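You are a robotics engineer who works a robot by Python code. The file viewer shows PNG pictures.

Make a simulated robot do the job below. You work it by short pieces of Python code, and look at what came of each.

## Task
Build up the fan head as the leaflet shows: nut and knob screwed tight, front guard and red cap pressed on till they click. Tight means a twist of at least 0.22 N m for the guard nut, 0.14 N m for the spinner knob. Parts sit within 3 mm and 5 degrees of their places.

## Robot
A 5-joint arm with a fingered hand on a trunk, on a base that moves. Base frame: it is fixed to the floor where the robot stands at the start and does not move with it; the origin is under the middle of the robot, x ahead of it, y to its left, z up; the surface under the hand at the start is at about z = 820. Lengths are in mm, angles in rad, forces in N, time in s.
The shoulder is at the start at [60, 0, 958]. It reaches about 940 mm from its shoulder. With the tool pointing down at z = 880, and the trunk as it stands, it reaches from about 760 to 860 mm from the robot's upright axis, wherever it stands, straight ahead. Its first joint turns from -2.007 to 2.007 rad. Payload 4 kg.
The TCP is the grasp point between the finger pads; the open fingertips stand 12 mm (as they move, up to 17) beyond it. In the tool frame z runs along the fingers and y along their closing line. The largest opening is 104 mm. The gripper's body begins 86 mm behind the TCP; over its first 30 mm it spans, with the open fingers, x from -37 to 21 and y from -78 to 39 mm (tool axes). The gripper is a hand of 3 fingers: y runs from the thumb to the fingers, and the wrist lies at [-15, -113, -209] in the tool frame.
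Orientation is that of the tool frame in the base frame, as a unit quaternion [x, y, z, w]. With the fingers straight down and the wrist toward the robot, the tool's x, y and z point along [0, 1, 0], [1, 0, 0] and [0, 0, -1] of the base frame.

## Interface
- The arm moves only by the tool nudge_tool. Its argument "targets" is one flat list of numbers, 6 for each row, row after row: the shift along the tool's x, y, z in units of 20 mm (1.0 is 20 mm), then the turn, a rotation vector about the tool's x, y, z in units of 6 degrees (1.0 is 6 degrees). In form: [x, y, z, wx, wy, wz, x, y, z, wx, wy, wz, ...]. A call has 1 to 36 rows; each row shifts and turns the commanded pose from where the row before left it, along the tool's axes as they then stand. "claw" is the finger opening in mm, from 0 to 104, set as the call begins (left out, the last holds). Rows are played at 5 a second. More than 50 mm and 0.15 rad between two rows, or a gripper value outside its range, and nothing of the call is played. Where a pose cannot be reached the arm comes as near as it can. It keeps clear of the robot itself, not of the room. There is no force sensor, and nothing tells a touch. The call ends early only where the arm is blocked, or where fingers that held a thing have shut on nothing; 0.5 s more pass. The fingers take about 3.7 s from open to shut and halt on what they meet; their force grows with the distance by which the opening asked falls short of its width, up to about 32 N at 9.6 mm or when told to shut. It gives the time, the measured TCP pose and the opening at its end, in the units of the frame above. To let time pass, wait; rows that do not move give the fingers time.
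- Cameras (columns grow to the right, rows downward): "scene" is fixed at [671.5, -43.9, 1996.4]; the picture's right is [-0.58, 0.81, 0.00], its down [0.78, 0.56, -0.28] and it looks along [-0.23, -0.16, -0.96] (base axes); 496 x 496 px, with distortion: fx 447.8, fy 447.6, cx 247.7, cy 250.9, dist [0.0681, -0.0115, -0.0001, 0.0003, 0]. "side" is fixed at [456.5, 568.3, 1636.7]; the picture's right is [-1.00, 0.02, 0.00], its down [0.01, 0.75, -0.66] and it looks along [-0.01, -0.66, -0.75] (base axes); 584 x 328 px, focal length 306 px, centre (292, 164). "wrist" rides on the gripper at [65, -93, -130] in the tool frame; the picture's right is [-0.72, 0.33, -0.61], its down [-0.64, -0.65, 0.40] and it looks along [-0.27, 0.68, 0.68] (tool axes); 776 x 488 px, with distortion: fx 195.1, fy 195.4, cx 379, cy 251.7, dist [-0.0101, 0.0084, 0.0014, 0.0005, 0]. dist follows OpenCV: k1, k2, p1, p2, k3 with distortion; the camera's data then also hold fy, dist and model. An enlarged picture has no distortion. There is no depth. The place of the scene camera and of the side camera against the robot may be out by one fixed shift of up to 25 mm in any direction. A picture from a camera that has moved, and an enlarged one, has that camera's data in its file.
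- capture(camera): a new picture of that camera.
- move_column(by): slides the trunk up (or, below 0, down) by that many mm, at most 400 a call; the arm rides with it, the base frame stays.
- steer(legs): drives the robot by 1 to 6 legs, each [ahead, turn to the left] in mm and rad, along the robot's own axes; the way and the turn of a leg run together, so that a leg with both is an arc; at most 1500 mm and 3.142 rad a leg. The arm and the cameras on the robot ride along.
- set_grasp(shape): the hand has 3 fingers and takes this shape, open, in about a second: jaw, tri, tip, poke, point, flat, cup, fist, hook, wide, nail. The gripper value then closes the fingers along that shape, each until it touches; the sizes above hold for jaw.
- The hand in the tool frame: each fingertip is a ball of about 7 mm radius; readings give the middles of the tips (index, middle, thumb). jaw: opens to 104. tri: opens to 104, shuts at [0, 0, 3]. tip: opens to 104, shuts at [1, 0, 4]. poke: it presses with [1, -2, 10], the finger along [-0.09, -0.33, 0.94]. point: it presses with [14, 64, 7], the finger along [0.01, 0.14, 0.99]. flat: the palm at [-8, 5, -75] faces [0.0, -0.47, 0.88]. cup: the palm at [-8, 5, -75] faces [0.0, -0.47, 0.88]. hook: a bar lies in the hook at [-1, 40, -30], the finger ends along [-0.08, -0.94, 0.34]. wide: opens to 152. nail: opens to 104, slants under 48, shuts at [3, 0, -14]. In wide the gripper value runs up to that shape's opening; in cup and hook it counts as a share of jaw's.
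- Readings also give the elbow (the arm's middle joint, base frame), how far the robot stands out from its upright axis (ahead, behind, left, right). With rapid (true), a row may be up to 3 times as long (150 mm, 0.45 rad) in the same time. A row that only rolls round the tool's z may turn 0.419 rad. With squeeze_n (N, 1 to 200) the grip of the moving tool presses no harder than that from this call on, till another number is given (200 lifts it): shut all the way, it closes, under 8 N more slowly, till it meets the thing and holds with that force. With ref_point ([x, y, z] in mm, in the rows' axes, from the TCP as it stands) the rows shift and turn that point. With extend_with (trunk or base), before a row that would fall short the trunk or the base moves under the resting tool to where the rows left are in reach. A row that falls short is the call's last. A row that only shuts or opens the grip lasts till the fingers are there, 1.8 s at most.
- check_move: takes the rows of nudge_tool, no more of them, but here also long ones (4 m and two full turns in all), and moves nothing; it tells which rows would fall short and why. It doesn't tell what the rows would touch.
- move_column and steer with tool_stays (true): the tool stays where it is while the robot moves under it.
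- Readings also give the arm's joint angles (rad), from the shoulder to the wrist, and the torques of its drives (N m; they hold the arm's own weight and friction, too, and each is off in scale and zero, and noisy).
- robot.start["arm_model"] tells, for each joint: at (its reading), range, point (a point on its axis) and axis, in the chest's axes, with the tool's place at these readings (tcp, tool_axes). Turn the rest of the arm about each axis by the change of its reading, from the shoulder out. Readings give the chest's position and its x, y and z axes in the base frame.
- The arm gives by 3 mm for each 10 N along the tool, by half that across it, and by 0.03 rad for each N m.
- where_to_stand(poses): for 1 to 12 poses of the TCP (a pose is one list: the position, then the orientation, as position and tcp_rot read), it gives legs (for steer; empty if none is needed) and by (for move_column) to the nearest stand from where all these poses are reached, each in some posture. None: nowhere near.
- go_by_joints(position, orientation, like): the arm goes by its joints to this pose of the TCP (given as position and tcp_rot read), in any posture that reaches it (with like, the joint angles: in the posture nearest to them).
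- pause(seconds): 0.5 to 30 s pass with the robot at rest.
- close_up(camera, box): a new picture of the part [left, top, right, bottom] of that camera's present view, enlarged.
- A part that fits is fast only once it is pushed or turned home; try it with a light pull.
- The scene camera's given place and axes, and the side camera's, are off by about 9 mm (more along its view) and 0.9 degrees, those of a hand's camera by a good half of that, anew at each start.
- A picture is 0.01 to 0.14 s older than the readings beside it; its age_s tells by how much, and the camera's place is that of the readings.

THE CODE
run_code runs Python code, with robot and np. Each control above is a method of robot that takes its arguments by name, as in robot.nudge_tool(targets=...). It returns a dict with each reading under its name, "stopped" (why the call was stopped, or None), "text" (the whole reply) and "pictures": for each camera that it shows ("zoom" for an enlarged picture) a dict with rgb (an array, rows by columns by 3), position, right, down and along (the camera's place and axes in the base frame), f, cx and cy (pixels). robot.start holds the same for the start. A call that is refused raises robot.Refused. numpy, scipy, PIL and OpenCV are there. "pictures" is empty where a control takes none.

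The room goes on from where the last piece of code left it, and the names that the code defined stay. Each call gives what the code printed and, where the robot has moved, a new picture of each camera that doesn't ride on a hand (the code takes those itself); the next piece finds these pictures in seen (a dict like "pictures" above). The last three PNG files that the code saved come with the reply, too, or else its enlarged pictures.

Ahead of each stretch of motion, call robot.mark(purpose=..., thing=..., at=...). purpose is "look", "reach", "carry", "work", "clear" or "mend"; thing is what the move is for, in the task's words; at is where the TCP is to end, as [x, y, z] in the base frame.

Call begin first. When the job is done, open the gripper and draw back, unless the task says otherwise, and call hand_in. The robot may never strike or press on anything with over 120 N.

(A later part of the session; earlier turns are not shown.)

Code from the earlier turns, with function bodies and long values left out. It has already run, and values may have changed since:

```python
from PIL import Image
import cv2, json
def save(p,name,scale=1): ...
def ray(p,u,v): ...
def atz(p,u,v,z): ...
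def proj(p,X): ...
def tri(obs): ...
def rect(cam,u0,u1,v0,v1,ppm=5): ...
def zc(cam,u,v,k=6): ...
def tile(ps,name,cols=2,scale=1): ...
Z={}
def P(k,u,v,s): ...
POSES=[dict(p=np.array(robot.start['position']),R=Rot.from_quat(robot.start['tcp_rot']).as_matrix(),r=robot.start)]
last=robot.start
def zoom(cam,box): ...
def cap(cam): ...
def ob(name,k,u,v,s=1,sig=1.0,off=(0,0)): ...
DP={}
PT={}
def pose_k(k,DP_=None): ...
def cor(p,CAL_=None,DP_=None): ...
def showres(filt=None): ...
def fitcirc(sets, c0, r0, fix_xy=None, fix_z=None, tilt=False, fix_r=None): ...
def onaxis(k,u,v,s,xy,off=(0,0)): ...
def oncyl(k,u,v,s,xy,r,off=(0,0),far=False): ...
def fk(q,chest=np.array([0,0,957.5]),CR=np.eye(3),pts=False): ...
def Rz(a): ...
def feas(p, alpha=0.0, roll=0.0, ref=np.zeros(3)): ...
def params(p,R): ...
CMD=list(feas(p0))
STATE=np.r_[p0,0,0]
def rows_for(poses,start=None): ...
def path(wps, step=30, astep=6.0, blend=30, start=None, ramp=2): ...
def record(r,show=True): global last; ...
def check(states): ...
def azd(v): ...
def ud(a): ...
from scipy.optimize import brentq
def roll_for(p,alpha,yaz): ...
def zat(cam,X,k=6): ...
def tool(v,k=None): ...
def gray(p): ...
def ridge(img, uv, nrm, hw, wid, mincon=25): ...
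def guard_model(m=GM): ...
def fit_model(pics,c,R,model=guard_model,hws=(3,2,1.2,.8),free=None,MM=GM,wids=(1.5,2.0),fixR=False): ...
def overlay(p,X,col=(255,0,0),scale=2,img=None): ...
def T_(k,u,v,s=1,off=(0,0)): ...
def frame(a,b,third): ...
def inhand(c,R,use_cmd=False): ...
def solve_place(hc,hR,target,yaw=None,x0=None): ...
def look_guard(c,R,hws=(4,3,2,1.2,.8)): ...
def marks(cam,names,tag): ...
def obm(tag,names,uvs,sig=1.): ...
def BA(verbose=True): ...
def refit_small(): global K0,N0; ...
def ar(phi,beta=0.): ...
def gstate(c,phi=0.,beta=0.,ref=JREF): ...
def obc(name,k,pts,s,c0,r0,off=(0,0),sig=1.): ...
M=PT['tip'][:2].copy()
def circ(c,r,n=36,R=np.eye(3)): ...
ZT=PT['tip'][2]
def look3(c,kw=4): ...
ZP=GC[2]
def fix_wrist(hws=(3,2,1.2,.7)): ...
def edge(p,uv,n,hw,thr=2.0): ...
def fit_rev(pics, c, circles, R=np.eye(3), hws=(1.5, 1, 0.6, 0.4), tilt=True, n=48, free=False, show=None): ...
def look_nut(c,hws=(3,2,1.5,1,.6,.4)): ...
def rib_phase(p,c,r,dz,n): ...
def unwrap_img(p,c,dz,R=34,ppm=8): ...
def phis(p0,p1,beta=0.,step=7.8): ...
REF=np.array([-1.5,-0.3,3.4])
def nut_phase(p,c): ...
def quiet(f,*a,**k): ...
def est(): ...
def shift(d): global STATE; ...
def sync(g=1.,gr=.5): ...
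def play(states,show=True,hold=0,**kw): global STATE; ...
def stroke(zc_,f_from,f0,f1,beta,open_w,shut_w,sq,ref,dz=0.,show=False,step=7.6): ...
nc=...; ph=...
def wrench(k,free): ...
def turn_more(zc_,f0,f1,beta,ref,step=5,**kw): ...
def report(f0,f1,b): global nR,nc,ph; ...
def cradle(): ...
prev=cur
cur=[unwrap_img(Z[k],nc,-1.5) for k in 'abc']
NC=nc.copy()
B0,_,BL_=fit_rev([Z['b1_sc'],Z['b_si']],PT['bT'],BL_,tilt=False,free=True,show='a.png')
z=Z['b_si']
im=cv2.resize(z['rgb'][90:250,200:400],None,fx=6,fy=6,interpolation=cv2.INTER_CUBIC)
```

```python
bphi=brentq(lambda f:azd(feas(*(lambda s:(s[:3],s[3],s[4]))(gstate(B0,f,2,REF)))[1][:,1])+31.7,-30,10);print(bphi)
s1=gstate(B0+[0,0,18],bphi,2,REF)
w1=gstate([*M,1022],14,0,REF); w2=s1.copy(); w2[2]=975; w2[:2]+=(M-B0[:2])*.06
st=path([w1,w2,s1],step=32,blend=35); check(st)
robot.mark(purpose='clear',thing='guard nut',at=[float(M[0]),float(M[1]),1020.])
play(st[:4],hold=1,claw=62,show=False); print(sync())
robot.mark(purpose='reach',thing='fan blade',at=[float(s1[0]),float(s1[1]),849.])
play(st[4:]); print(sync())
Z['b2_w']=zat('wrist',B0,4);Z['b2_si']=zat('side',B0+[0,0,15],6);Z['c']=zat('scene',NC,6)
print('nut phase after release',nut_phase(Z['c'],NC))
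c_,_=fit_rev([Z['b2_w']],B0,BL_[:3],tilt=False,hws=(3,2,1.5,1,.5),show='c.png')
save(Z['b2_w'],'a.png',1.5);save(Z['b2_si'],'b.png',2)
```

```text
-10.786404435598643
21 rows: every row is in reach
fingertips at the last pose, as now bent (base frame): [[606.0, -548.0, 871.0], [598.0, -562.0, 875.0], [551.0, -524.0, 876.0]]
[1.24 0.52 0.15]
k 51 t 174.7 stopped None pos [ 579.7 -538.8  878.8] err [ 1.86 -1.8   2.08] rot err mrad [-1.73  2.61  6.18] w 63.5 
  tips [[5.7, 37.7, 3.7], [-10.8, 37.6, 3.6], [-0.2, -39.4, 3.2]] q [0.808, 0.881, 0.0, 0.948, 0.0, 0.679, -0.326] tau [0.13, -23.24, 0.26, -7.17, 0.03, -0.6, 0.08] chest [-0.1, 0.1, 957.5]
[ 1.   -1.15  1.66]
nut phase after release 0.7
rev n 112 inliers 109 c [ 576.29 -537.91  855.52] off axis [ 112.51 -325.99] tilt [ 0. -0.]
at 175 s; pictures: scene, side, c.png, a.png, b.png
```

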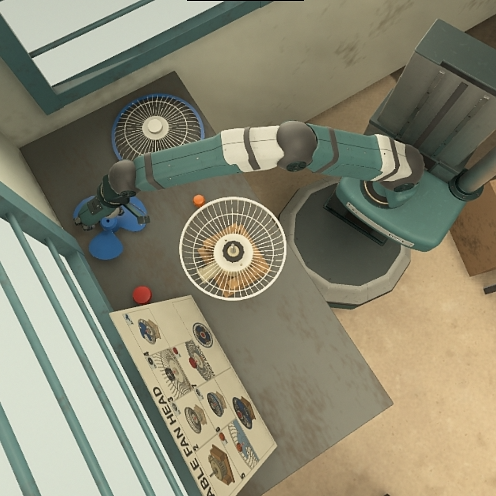

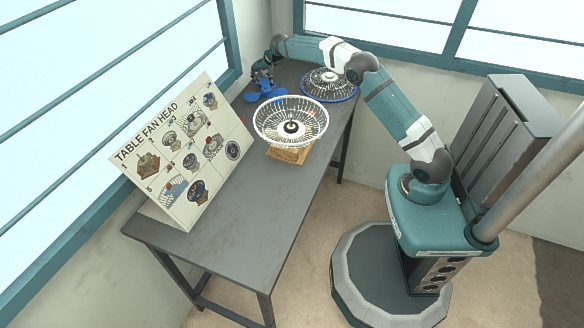

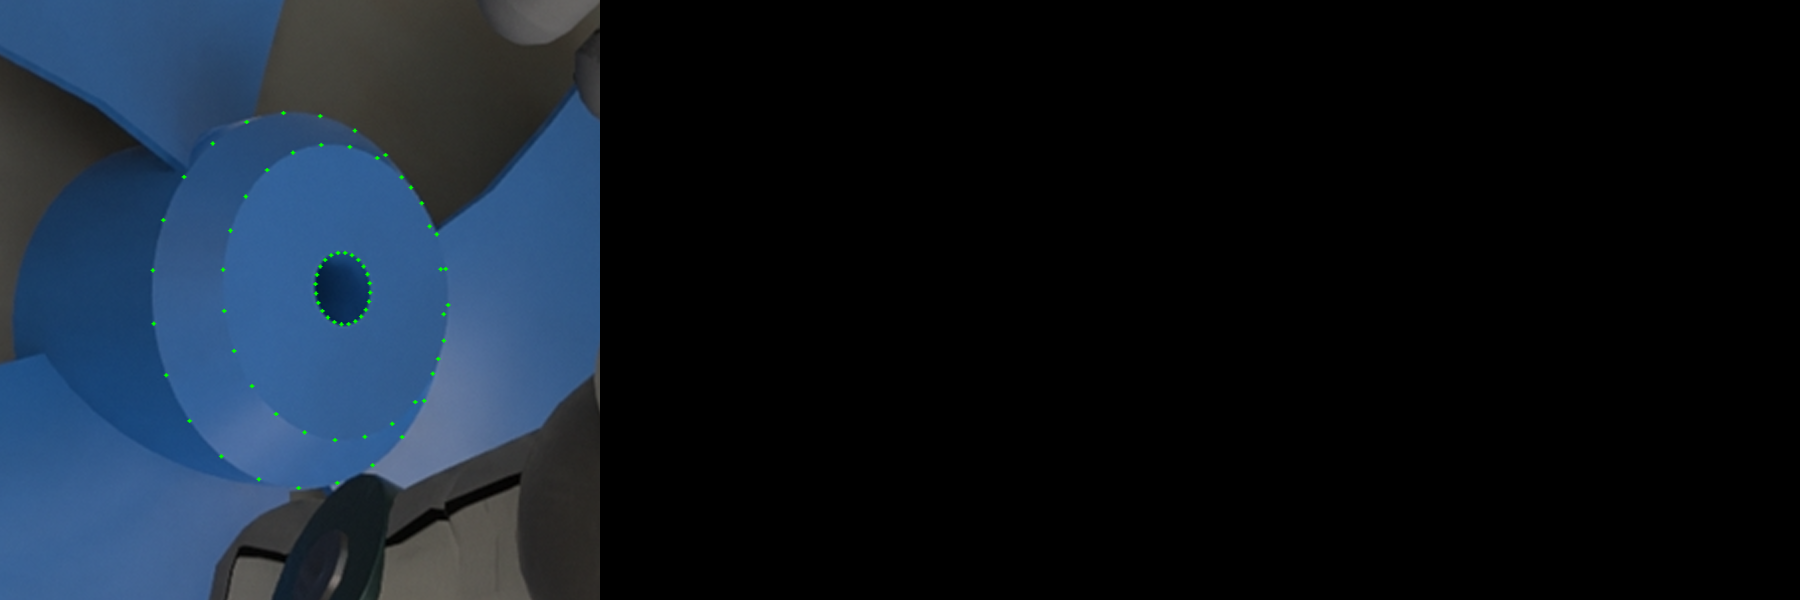

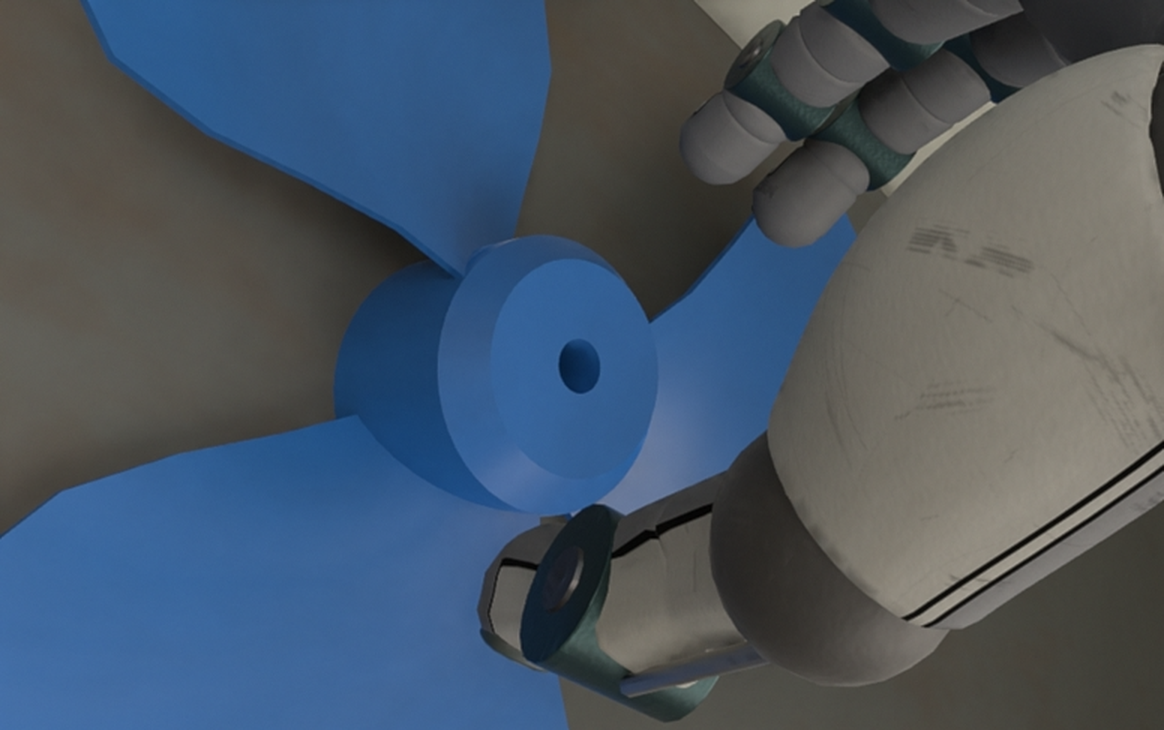

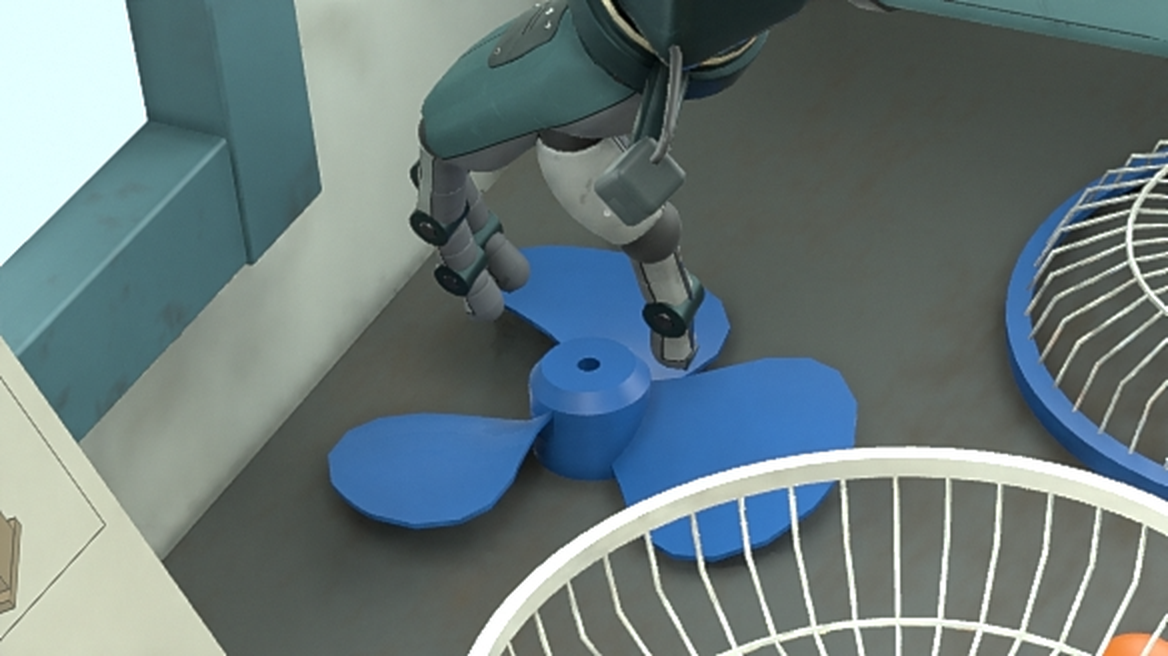

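```python
s1=gstate(B0+[0,0.3,-9.6],bphi-.5,2,REF)
play(path([s1],step=11),show=False); print(sync())
play([],hold=1,claw=35,squeeze_n=12)
Z['a']=zat('wrist',B0,4);Z['b']=zat('side',B0,6)
bc,bR=fit_rev([Z['a']],B0,BL_,hws=(4,3,2,1.5,1,.5),show='c.png')
print([ (np.hypot(*(tool(f)-bc)[:2]).round(1),azd(tool(f)-bc).round(0),(tool(f)-bc)[2].round(1)) for f in last['fingertips']])
save(Z['a'],'a.png',1.5);save(Z['b'],'b.png',2)
```

```text
[-1.53 -0.48  0.11]
k 53 t 177.5 stopped None pos [ 575.8 -537.7  848.5] err [-0.5  -0.56 -0.71] rot err mrad [-1.7  -2.55 -1.78] w 38.4 
  tips [[6.2, 23.6, 3.3], [-10.3, 26.6, 3.8], [-0.2, -25.3, 1.8]] q [0.808, 0.89, 0.0, 1.018, 0.0, 0.592, -0.335] tau [0.65, -23.47, 0.11, -7.15, 0.03, -0.64, 0.1] chest [-0.0, -0.0, 957.5]
rev n 101 inliers 95 c [ 573.05 -541.11  855.07] off axis [ 109.26 -329.19] tilt [ 0.13 -0.74] 
[(np.float64(26.0), np.float64(-9.0), np.float64(-11.7)), (np.float64(27.9), np.float64(-45.0), np.float64(-9.0)), (np.float64(25.0), np.float64(140.0), np.float64(-7.6))]
at 177 s; pictures: scene, side, c.png, a.png, b.png
```

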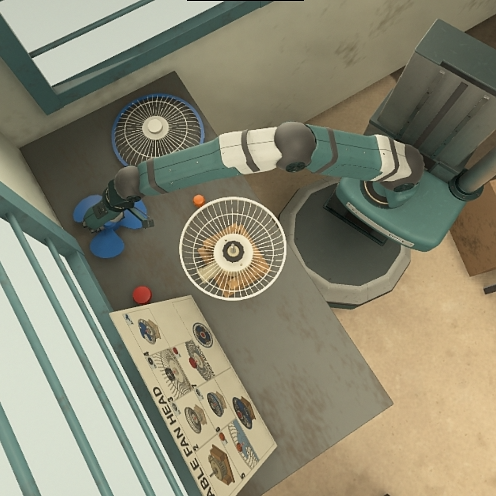

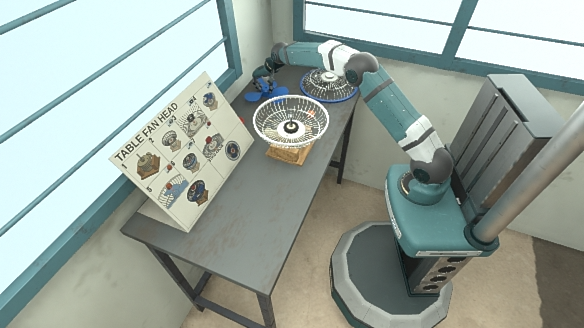

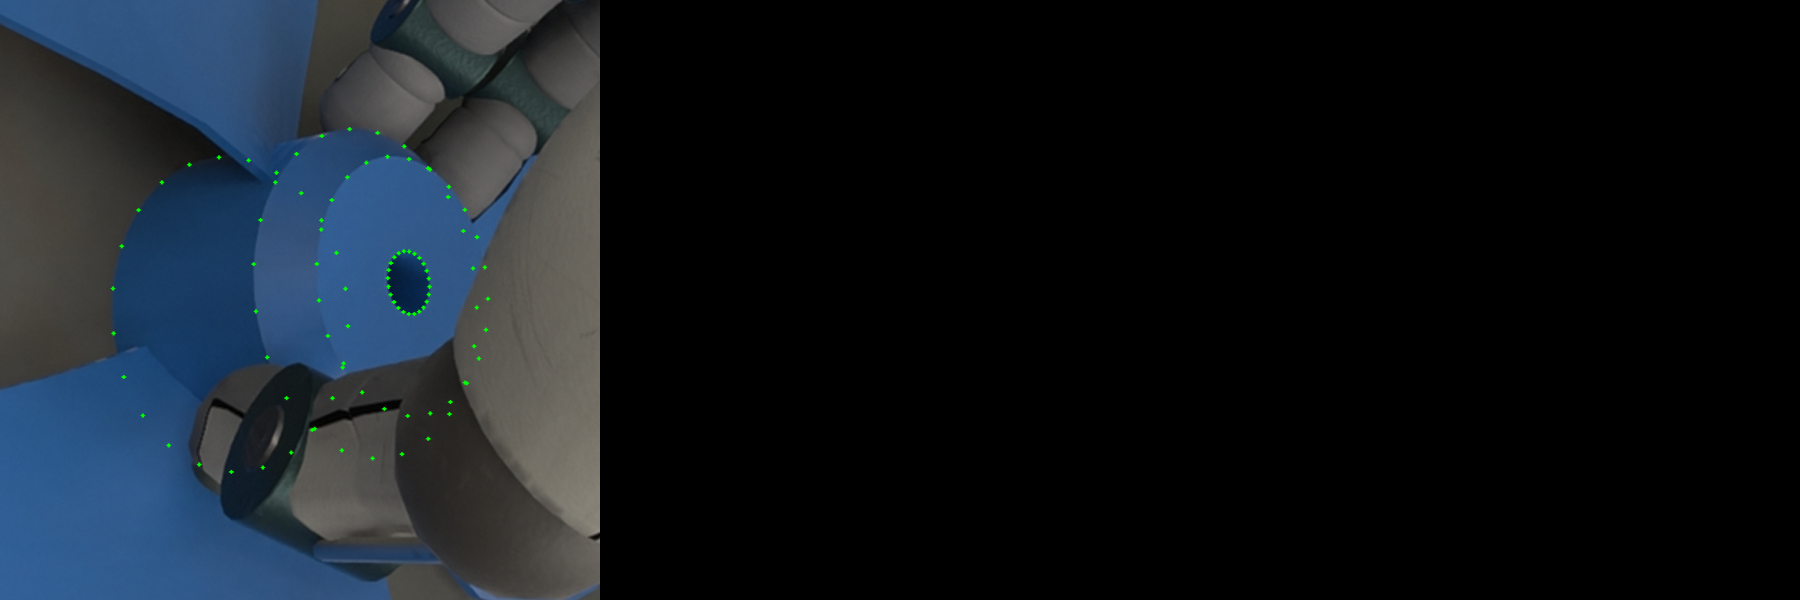

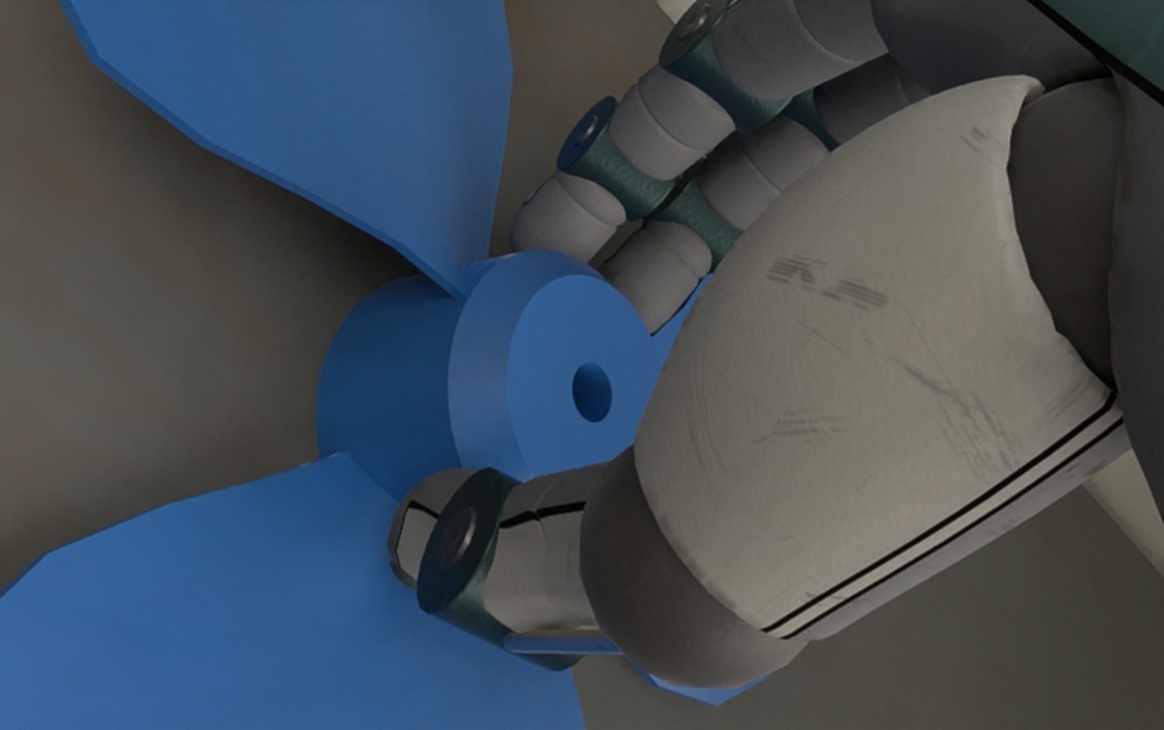

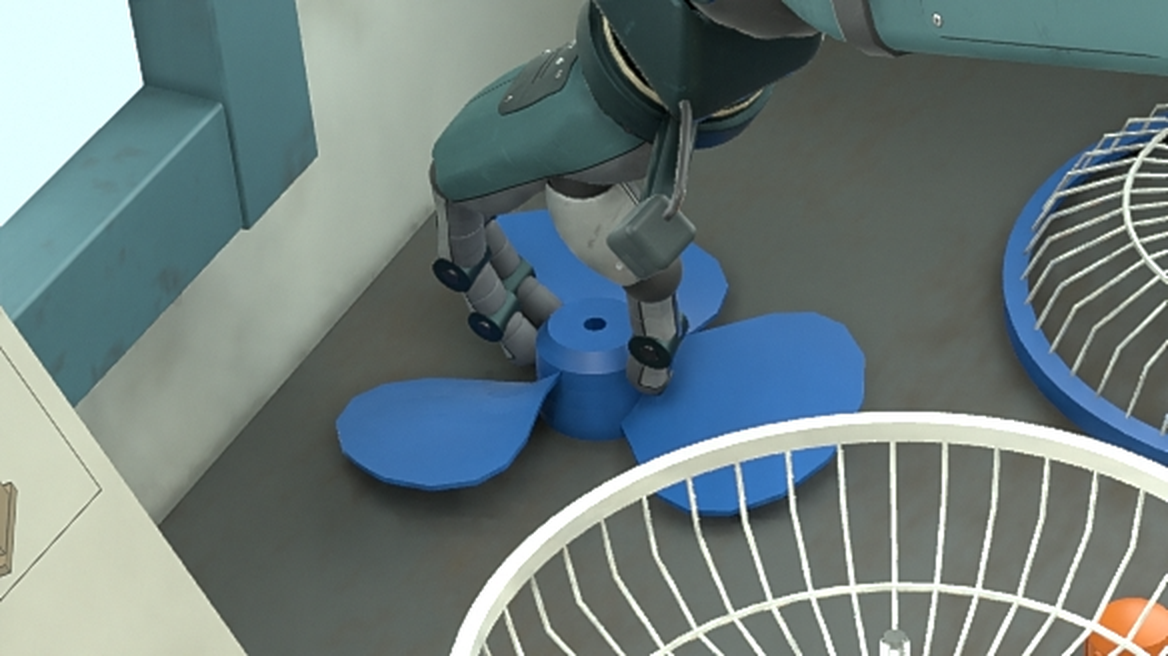

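```python
hc,hR=inhand(bc,bR)
p_,R_=feas([*M,ZT+34+6],STATE[3],STATE[4],ref=hc); s1=np.r_[p_,STATE[3:]]
w1=STATE.copy(); w1[2]=950; w2=STATE+(s1-STATE)*.35; w2[2]=s1[2]+18; w3=s1+[0,0,16,0,0]
robot.mark(purpose='carry',thing='fan blade',at=[float(s1[0]),float(s1[1]),962.])
play(path([w1,w2,w3,s1],step=27,blend=50,ramp=3))
def look_part(c,R,model,hws=(4,3,2,1.5,1,.6,.4),cams='abc'):
    fix_wrist(); Z['a']=zat('wrist',c,4);Z['b']=zat('side',c,6);Z['c']=zat('scene',c,6)
    return fit_rev([Z[k] for k in cams],c,model,R=R,hws=hws,show='a.png')
t,S=pose_k(len(POSES)-1)
bc,bR=look_part(t+S@hc,S@hR,BL_,cams='ab'); print('bottom off',(bc-bR[:,2]*34)-[*M,ZT])
save(Z['b'],'b.png',2); save(zat('wrist',bc,2),'c.png',1.5)
```

```text
k 54 t 182.2 stopped None pos [ 465.  -207.3 1014.6] err [-0.25  0.49 -0.29] rot err mrad [-0.74 -1.59  1.35] w 36.3 
  tips [[6.2, 23.7, 3.6], [-11.6, 25.4, 3.9], [0.1, -27.5, 2.0]] q [0.48, -0.12, 0.0, 2.002, 0.0, 0.621, -0.335] tau [0.24, -7.78, 0.07, -7.95, 0.02, -0.54, 0.11] chest [-0.1, 0.1, 957.5]
n [84] median res mm 0.033 c [ 464.12 -212.05  913.46] yaw 67.87 tilt deg [ 0.22 -0.06]
DP [-0.75  0.14  0.75  1.46 -5.08  4.23] true-cmd [-1.    0.63  0.45] [ 0.72 -6.67  5.58]
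rev n 225 inliers 144 c [ 462.08 -214.19 1019.58] off axis [-1.7  -2.27] tilt [ 0.8  -1.25] 
bottom off [-2.18 -1.53  4.13]
at 182 s; pictures: scene, side, a.png, b.png, c.png
```

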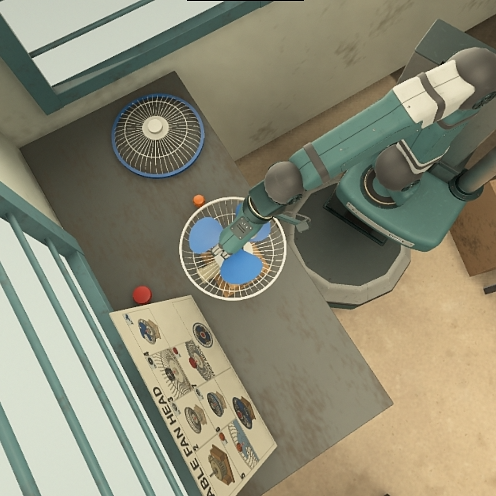

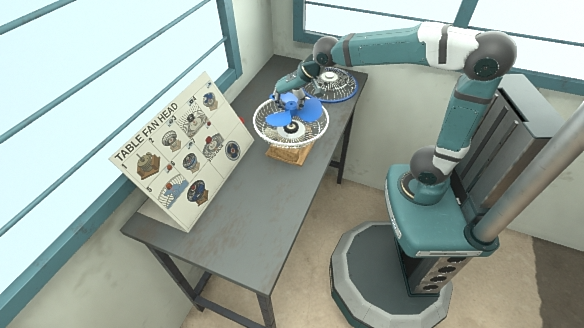

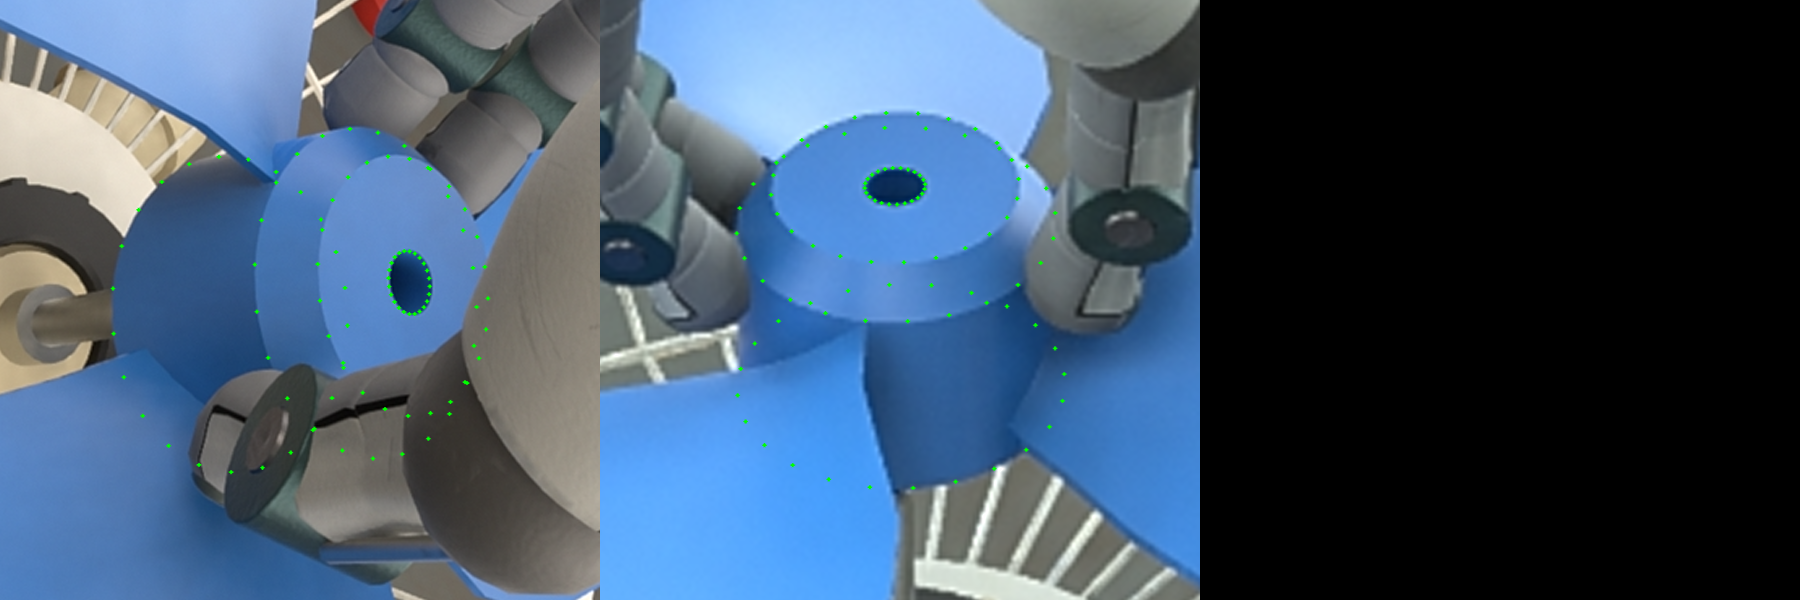

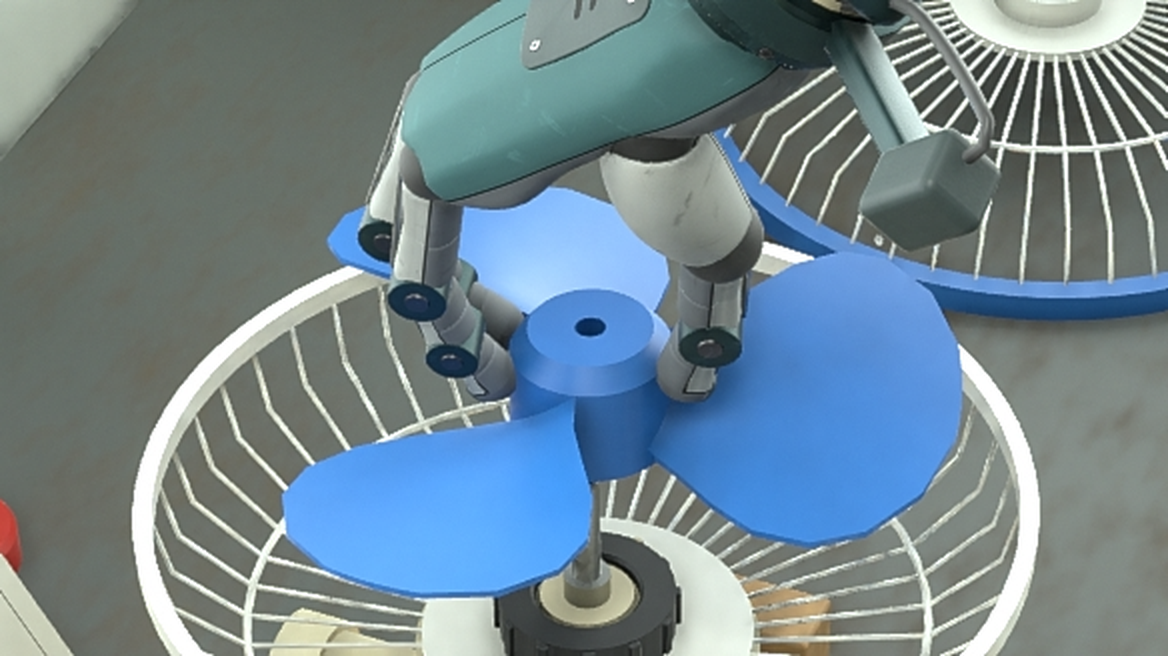

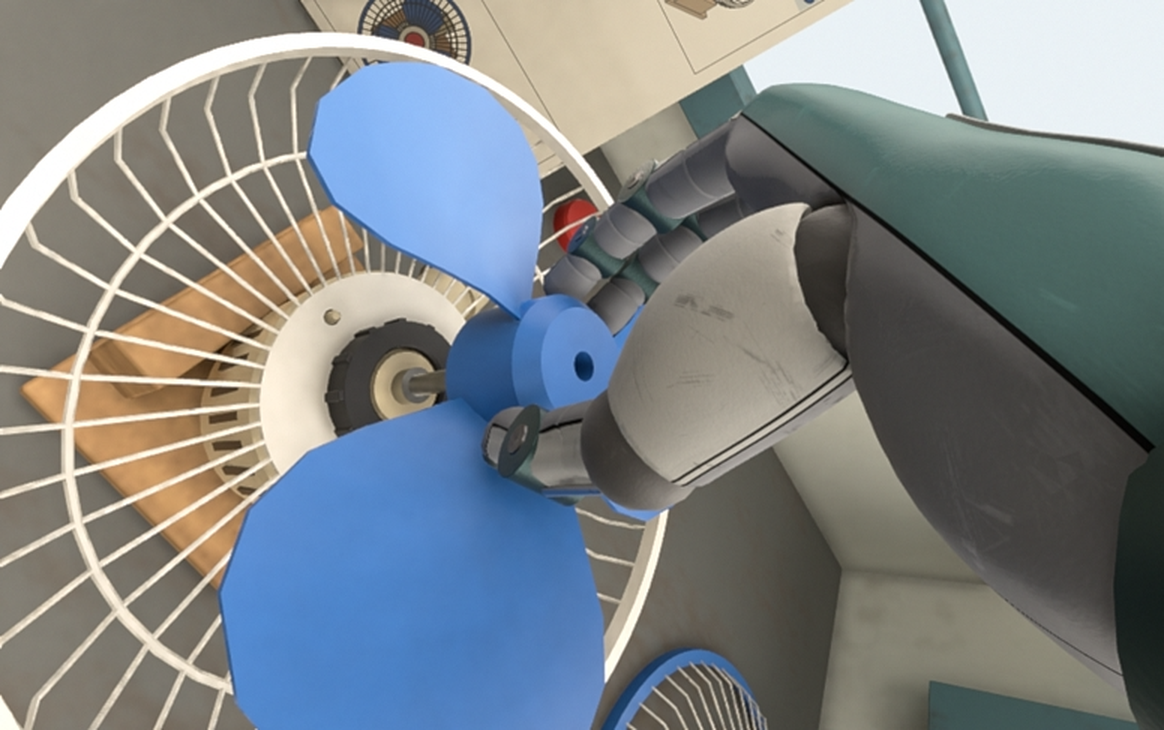

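```python
hc,hR=inhand(bc,bR,True)
s1,e=solve_place(hc,hR,[*M,ZT+34+1.5]);print(s1-STATE,e)
play([(STATE+s1)/2,s1])
bc,bR=look_part(CMD[0]+CMD[1]@hc,CMD[1]@hR,BL_,cams='ab',hws=(2,1.5,1,.6,.4)); print('bottom off',(bc-bR[:,2]*34)-[*M,ZT]) # save
```

```text
[ 1.61  2.25 -2.71 -1.29 -1.2 ] [-0. -0.]
k 55 t 183.1 stopped None pos [ 467.  -205.5 1011.9] err [ 0.14  0.04 -0.28] rot err mrad [0.51 2.94 2.65] w 36.6 
  tips [[6.2, 23.7, 3.6], [-11.6, 25.4, 3.9], [0.1, -27.5, 2.0]] q [0.471, -0.126, 0.0, 2.021, 0.0, 0.588, -0.356] tau [0.73, -7.84, -0.16, -7.57, 0.0, -0.69, 0.09] chest [-0.1, 0.1, 957.5]
n [91] median res mm 0.042 c [ 465.31 -210.83  913.8 ] yaw 67.86 tilt deg [ 0.24 -0.18]
DP [-1.97 -0.86  0.4  -0.64 -5.46  4.4 ] true-cmd [-1.83 -0.82  0.12] [-0.14 -2.51  7.04]
rev n 226 inliers 155 c [ 464.29 -211.93 1017.57] off axis [ 0.51 -0.01] tilt [-0.7  -1.34] 
bottom off [0.93 0.79 2.12]
at 183 s; pictures: scene, side, a.png
```

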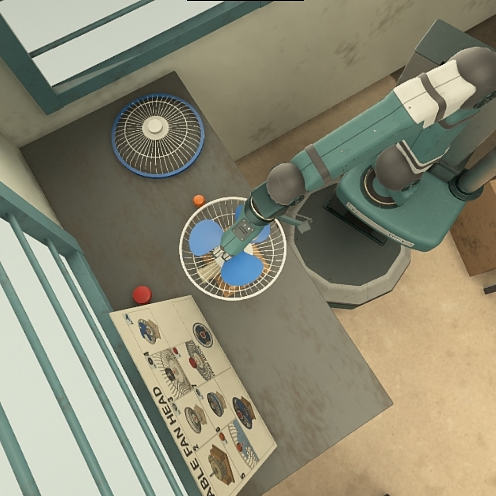

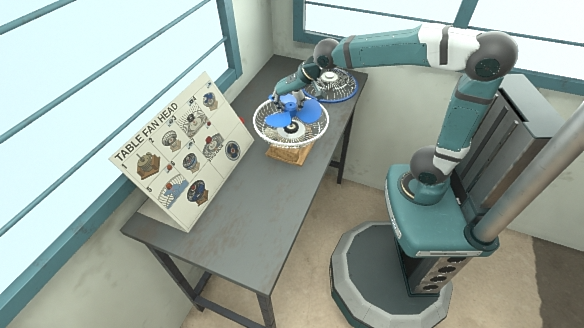

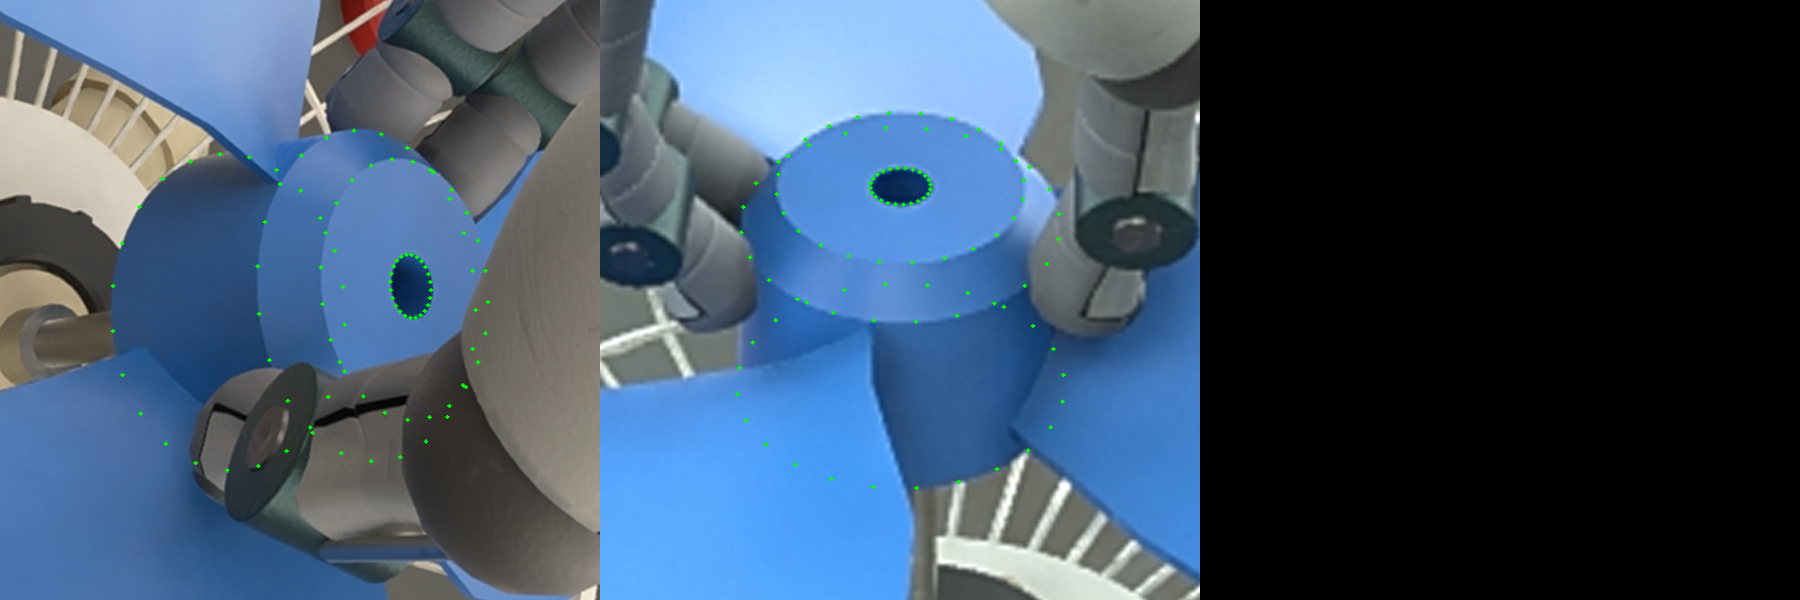

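```python
c_,_,BL2=fit_rev([Z['b2_w']],[576.29,-537.91,855.52],BL_,tilt=False,free=True,hws=(1.5,1,.6,.4),n=96,show='b.png')
DP[Z['b2_w']['k']]=np.r_[B0-[576.29,-537.91,855.52],0,0,0]
c_,_,BL3=fit_rev([Z['b2_w'],Z['b1_sc'],Z['b_si'],Z['b2_si']],B0,BL_,tilt=False,free=True,hws=(1.5,1,.6,.4),n=96)
for m in (BL_,BL2,BL3):
  for cams in ('a','ab'):
    c,R=fit_rev([Z[k] for k in cams],bc,m,R=bR,hws=(1,.6,.4),n=96); print(cams,'bottom off',(c-R[:,2]*34)-[*M,ZT])
Z['d']=zat('scene',bc,4.5)
save(Z['d'],'a.png',2);save(Z['b'],'c.png',2)
```

```text
rev n 243 inliers 236 c [ 576.29 -537.91  855.58] off axis [ 112.51 -325.99] tilt [0. 0.] [[16.99, 0.0, 'all'], [4.2, -0.0, 'all'], [22.08, -5.95, 'near'], [22.97, -34.19, 'near']]
rev n 1006 inliers 741 c [ 576.38 -538.59  855.67] off axis [ 112.6  -326.67] tilt [-0. -0.] [[17.0, 0.0, 'all'], [4.17, 0.03, 'all'], [21.98, -6.11, 'near'], [23.05, -33.91, 'near']]
rev n 209 inliers 200 c [ 463.72 -211.2  1018.64] off axis [-0.06  0.72] tilt [-0.86 -1.03] 
a bottom off [0.45 1.33 3.19]
rev n 455 inliers 313 c [ 464.27 -211.92 1017.58] off axis [ 0.49 -0.  ] tilt [-0.73 -1.36] 
ab bottom off [0.92 0.8  2.13]
rev n 208 inliers 202 c [ 463.73 -211.21 1018.69] off axis [-0.06  0.71] tilt [-0.95 -0.9 ] 
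a bottom off [0.51 1.24 3.24]
rev n 454 inliers 277 c [ 464.33 -211.94 1017.64] off axis [ 0.55 -0.02] tilt [-1.08 -1.  ] 
ab bottom off [1.19 0.58 2.19]
rev n 210 inliers 203 c [ 463.65 -211.1  1018.8 ] off axis [-0.13  0.82] tilt [-0.79 -0.96] 
a bottom off [0.34 1.39 3.35]
rev n 454 inliers 299 c [ 464.28 -211.92 1017.6 ] off axis [0.5 0. ] tilt [-0.71 -1.31] 
ab bottom off [0.92 0.78 2.15]
at 183 s; pictures: b.png, a.png, c.png
```

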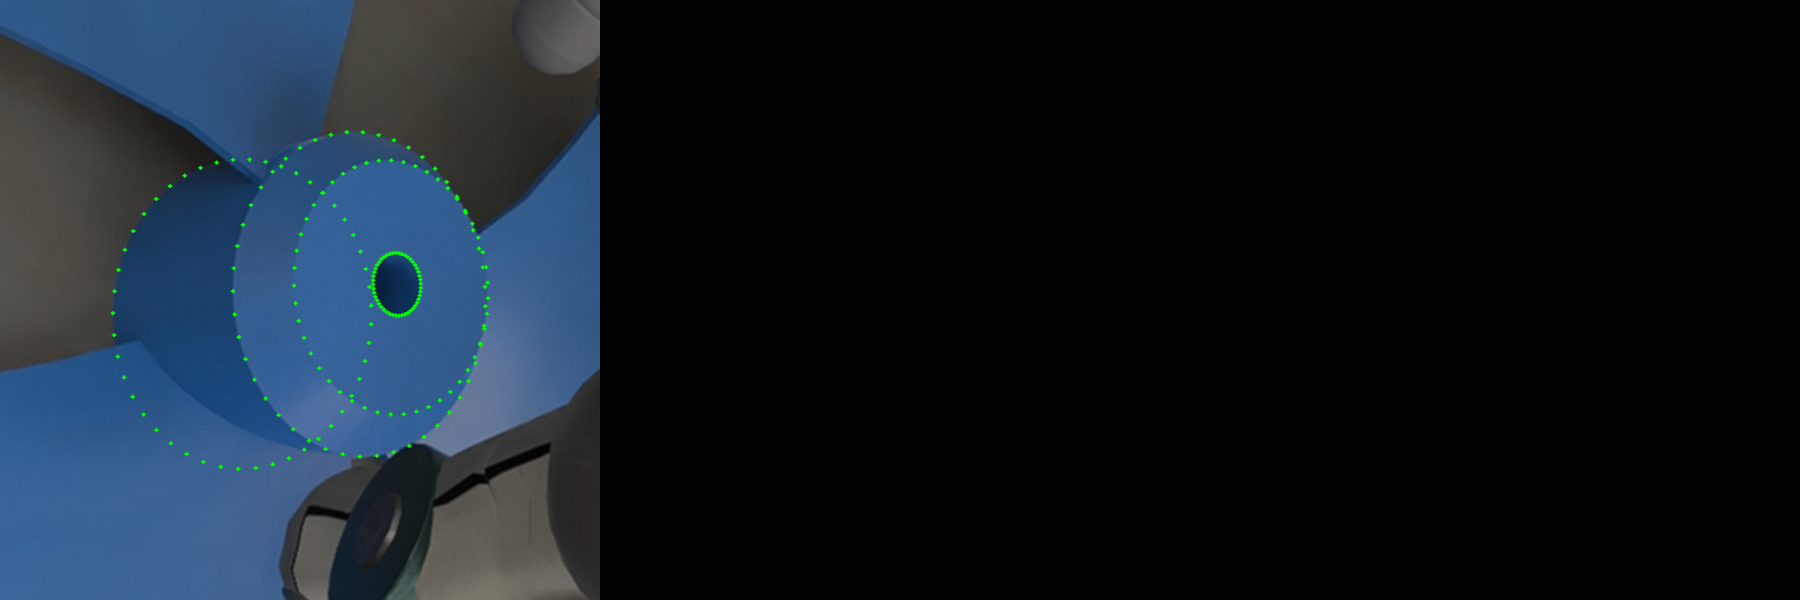

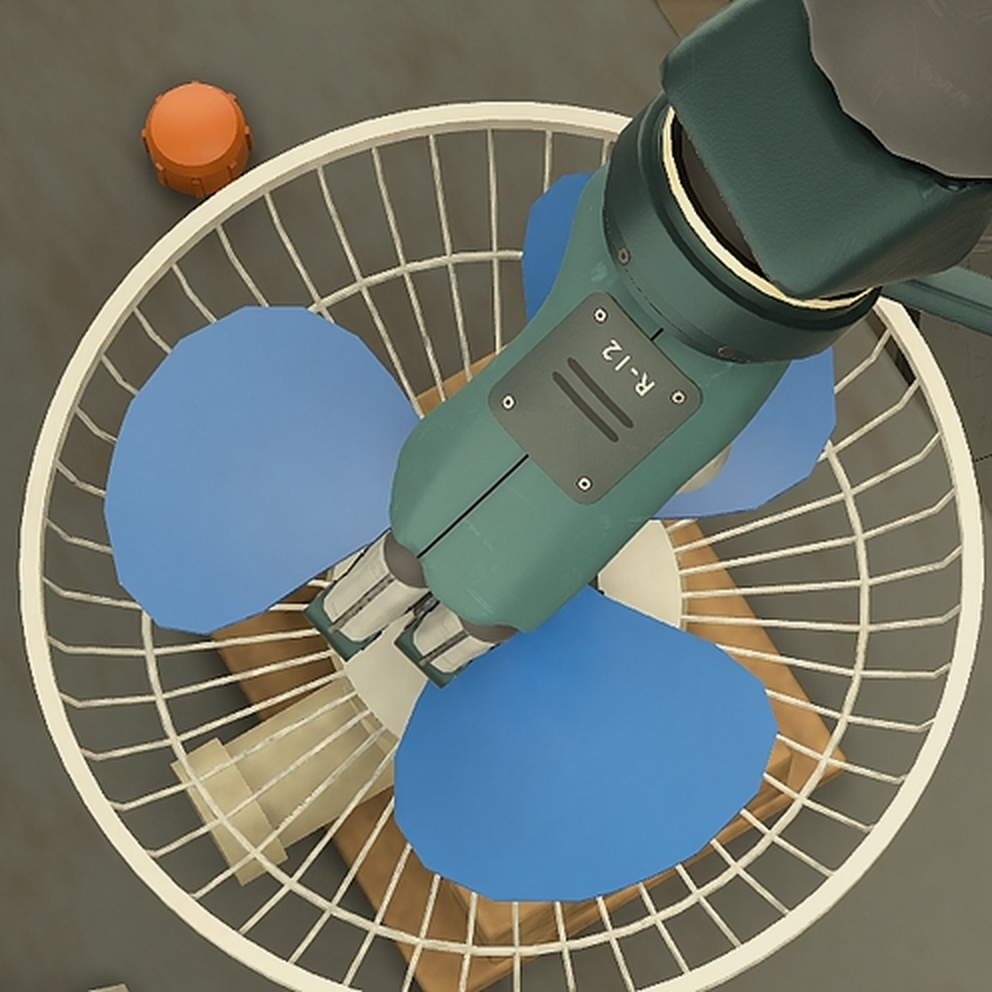

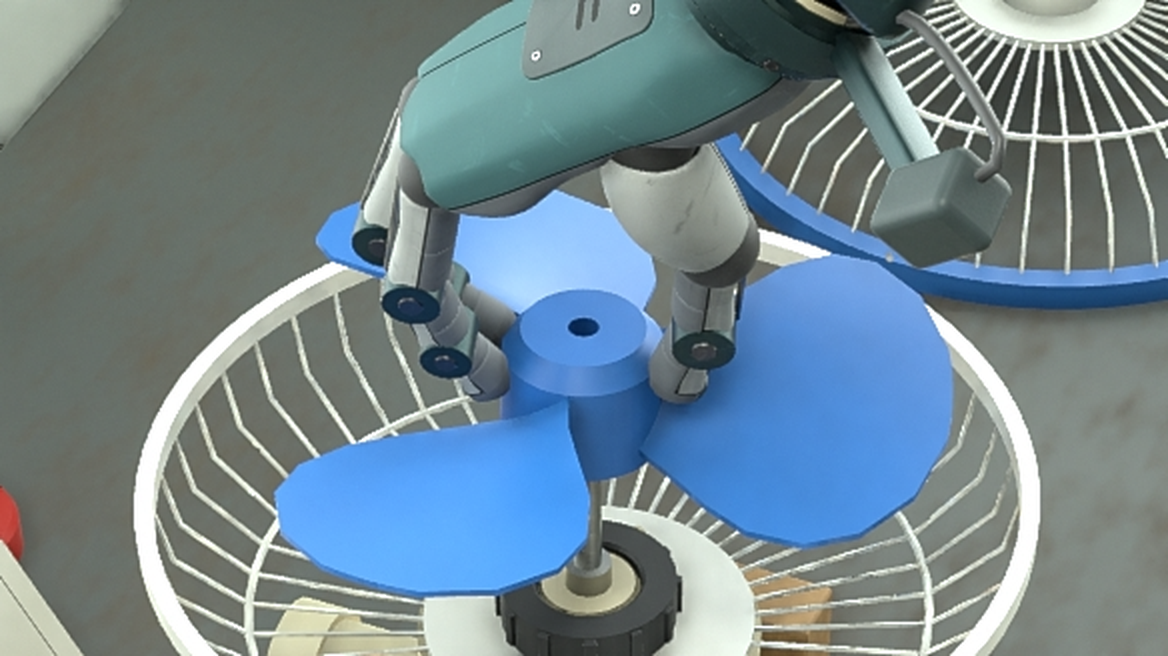

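```python
BL_=BL3
s1=STATE+[-.85,-.8,0,0,0]
play([s1-[0,0,d,0,0] for d in (.5,2,4,6.5,9)])
bc,bR=look_part(bc-[.5,.5,8],bR,BL_,cams='ab'); print('bottom off',(bc-bR[:,2]*34)-[*M,ZT]) # save
```

```text
k 56 t 184.6 stopped None pos [ 467.6 -206.  1002.3] err [ 1.59  0.34 -0.88] rot err mrad [-2.46  3.09  3.58] w 35.4 
  tips [[6.2, 23.7, 3.6], [-11.6, 25.4, 3.9], [0.1, -27.5, 2.0]] q [0.475, -0.119, 0.0, 2.042, 0.0, 0.562, -0.358] tau [0.58, -7.66, 0.21, -7.59, 0.07, -0.74, 0.09] chest [-0.1, 0.2, 957.5]
n [85] median res mm 0.044 c [ 463.52 -211.65  913.88] yaw 67.87 tilt deg [ 0.14 -0.16]
DP [ 0.04 -0.07  0.33 -0.25 -3.66  4.16] true-cmd [ 1.63  0.27 -0.55] [-2.73 -0.58  7.73]
rev n 227 inliers 135 c [ 463.52 -213.18 1007.4 ] off axis [-0.26 -1.26] tilt [-0.97  0.21] 
bottom off [ 0.32 -1.38 -8.06]
at 185 s; pictures: scene, side, a.png
```

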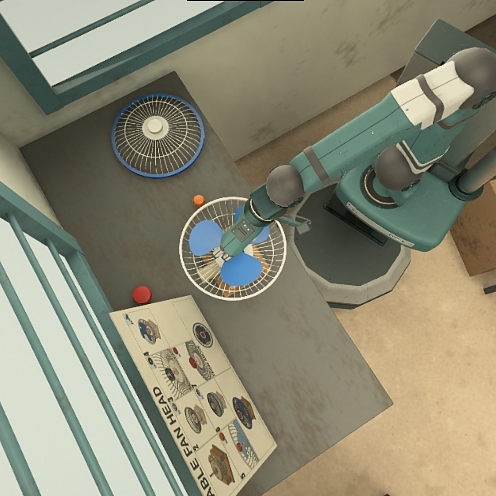

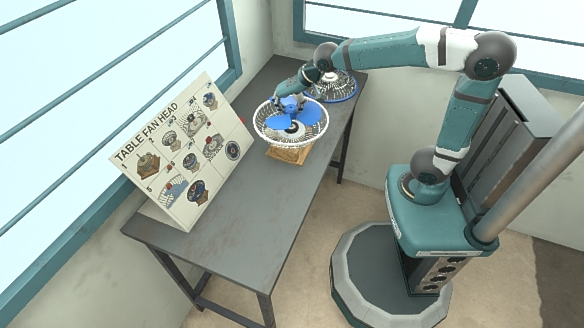

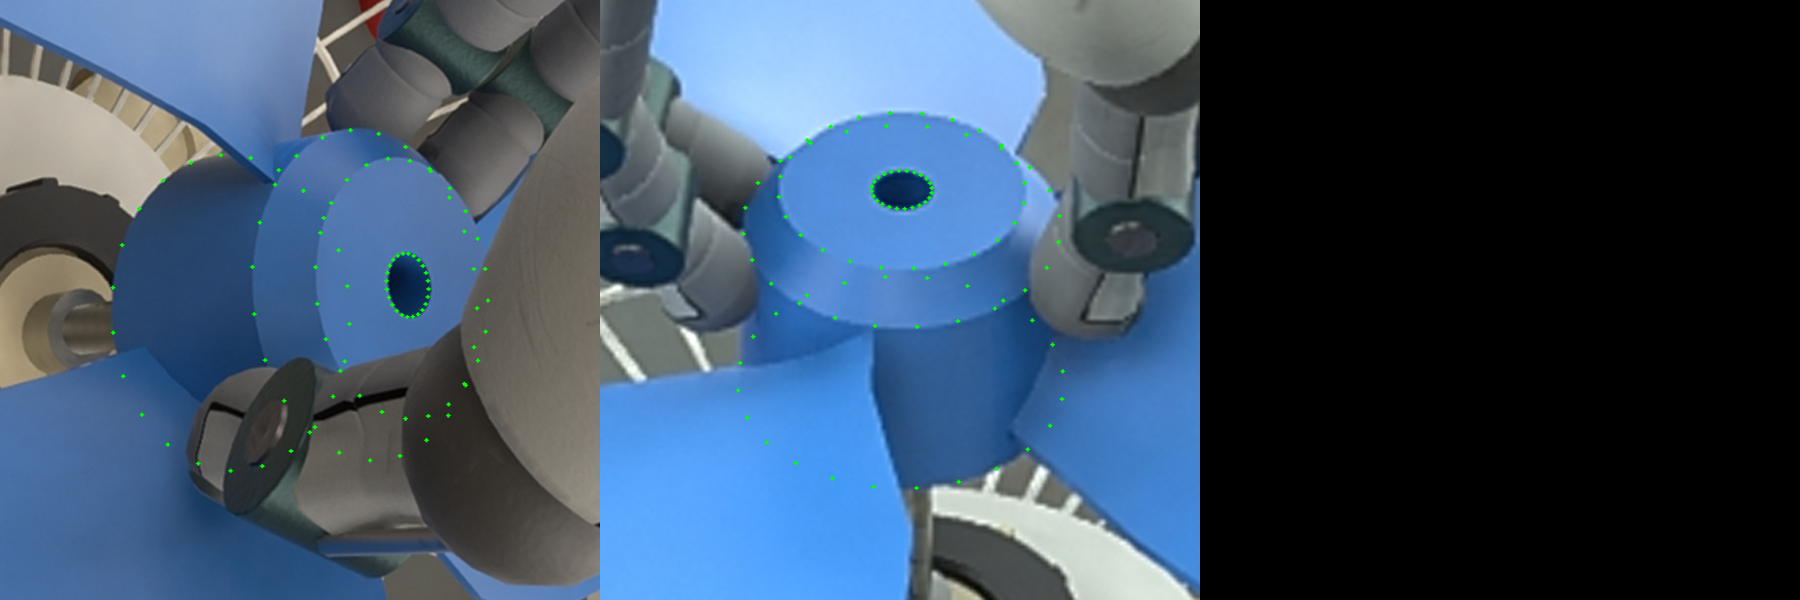

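```python
s1=STATE+[0,1.0,0,0,0]
play([s1-[0,0,d,0,0] for d in (1,4,8,12,15)])
bc,bR=look_part(np.r_[M,bc[2]-15],bR,BL_,cams='ab'); print('bottom off',(bc-bR[:,2]*34)-[*M,ZT])
if bc[2]<994 and last['joint torques'][3]<-6:
    dz=bc[2]-(ZT-47+33.9)+.8
    s1=STATE+np.r_[(M-bc[:2])*.5,-dz,0,0]
    play(path([s1],step=6))
    bc,bR=look_part(np.r_[M,ZT-13],np.eye(3),BL_,cams='ab'); print('bottom off',(bc-bR[:,2]*34)-[*M,ZT])
save(Z['b'],'b.png',2)
```

```text
k 57 t 186.1 stopped None pos [ 466.  -206.1  987.3] err [-0.01 -0.76 -0.88] rot err mrad [0.46 2.64 0.31] w 34.8 
  tips [[6.2, 23.7, 3.6], [-11.6, 25.4, 3.9], [-1.2, -27.6, 3.0]] q [0.473, -0.108, 0.0, 2.075, 0.0, 0.517, -0.356] tau [0.57, -8.36, 0.01, -7.48, 0.04, -0.5, 0.08] chest [-0.0, 0.1, 957.5]
n [84] median res mm 0.044 c [ 464.1  -211.57  913.61] yaw 67.86 tilt deg [ 0.23 -0.07]
DP [-0.6  -0.27  0.6   1.28 -5.23  4.35] true-cmd [-0.62 -1.03 -0.28] [ 1.73 -2.58  4.66]
rev n 226 inliers 133 c [ 463.47 -212.38  991.85] off axis [-0.31 -0.46] tilt [-0.63  1.1 ] 
bottom off [  0.06  -1.11 -23.6 ]
k 58 t 187.8 stopped None pos [ 467.1 -203.9  963.4] err [ 0.93  1.21 -0.49] rot err mrad [0.51 2.94 2.5 ] w 34.3 
  tips [[6.6, 24.4, 3.9], [-11.2, 25.4, 4.0], [-1.2, -27.6, 3.0]] q [0.469, -0.086, 0.0, 2.122, 0.0, 0.447, -0.354] tau [0.38, -8.15, 0.07, -6.76, 0.03, -0.5, 0.08] chest [-0.0, 0.1, 957.5]
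n [77] median res mm 0.05 c [ 464.51 -211.7   912.61] yaw 67.88 tilt deg [ 0.09 -0.1 ]
DP [-0.78 -0.09  1.61  0.8  -2.73  4.04] true-cmd [0.16 1.12 1.11] [1.3  0.22 6.54]
rev n 210 inliers 97 c [ 464.08 -212.38  968.16] off axis [ 0.29 -0.46] tilt [-1.36  0.38] 
bottom off [  1.1   -0.68 -47.29]
at 188 s; pictures: scene, side, a.png, b.png
```

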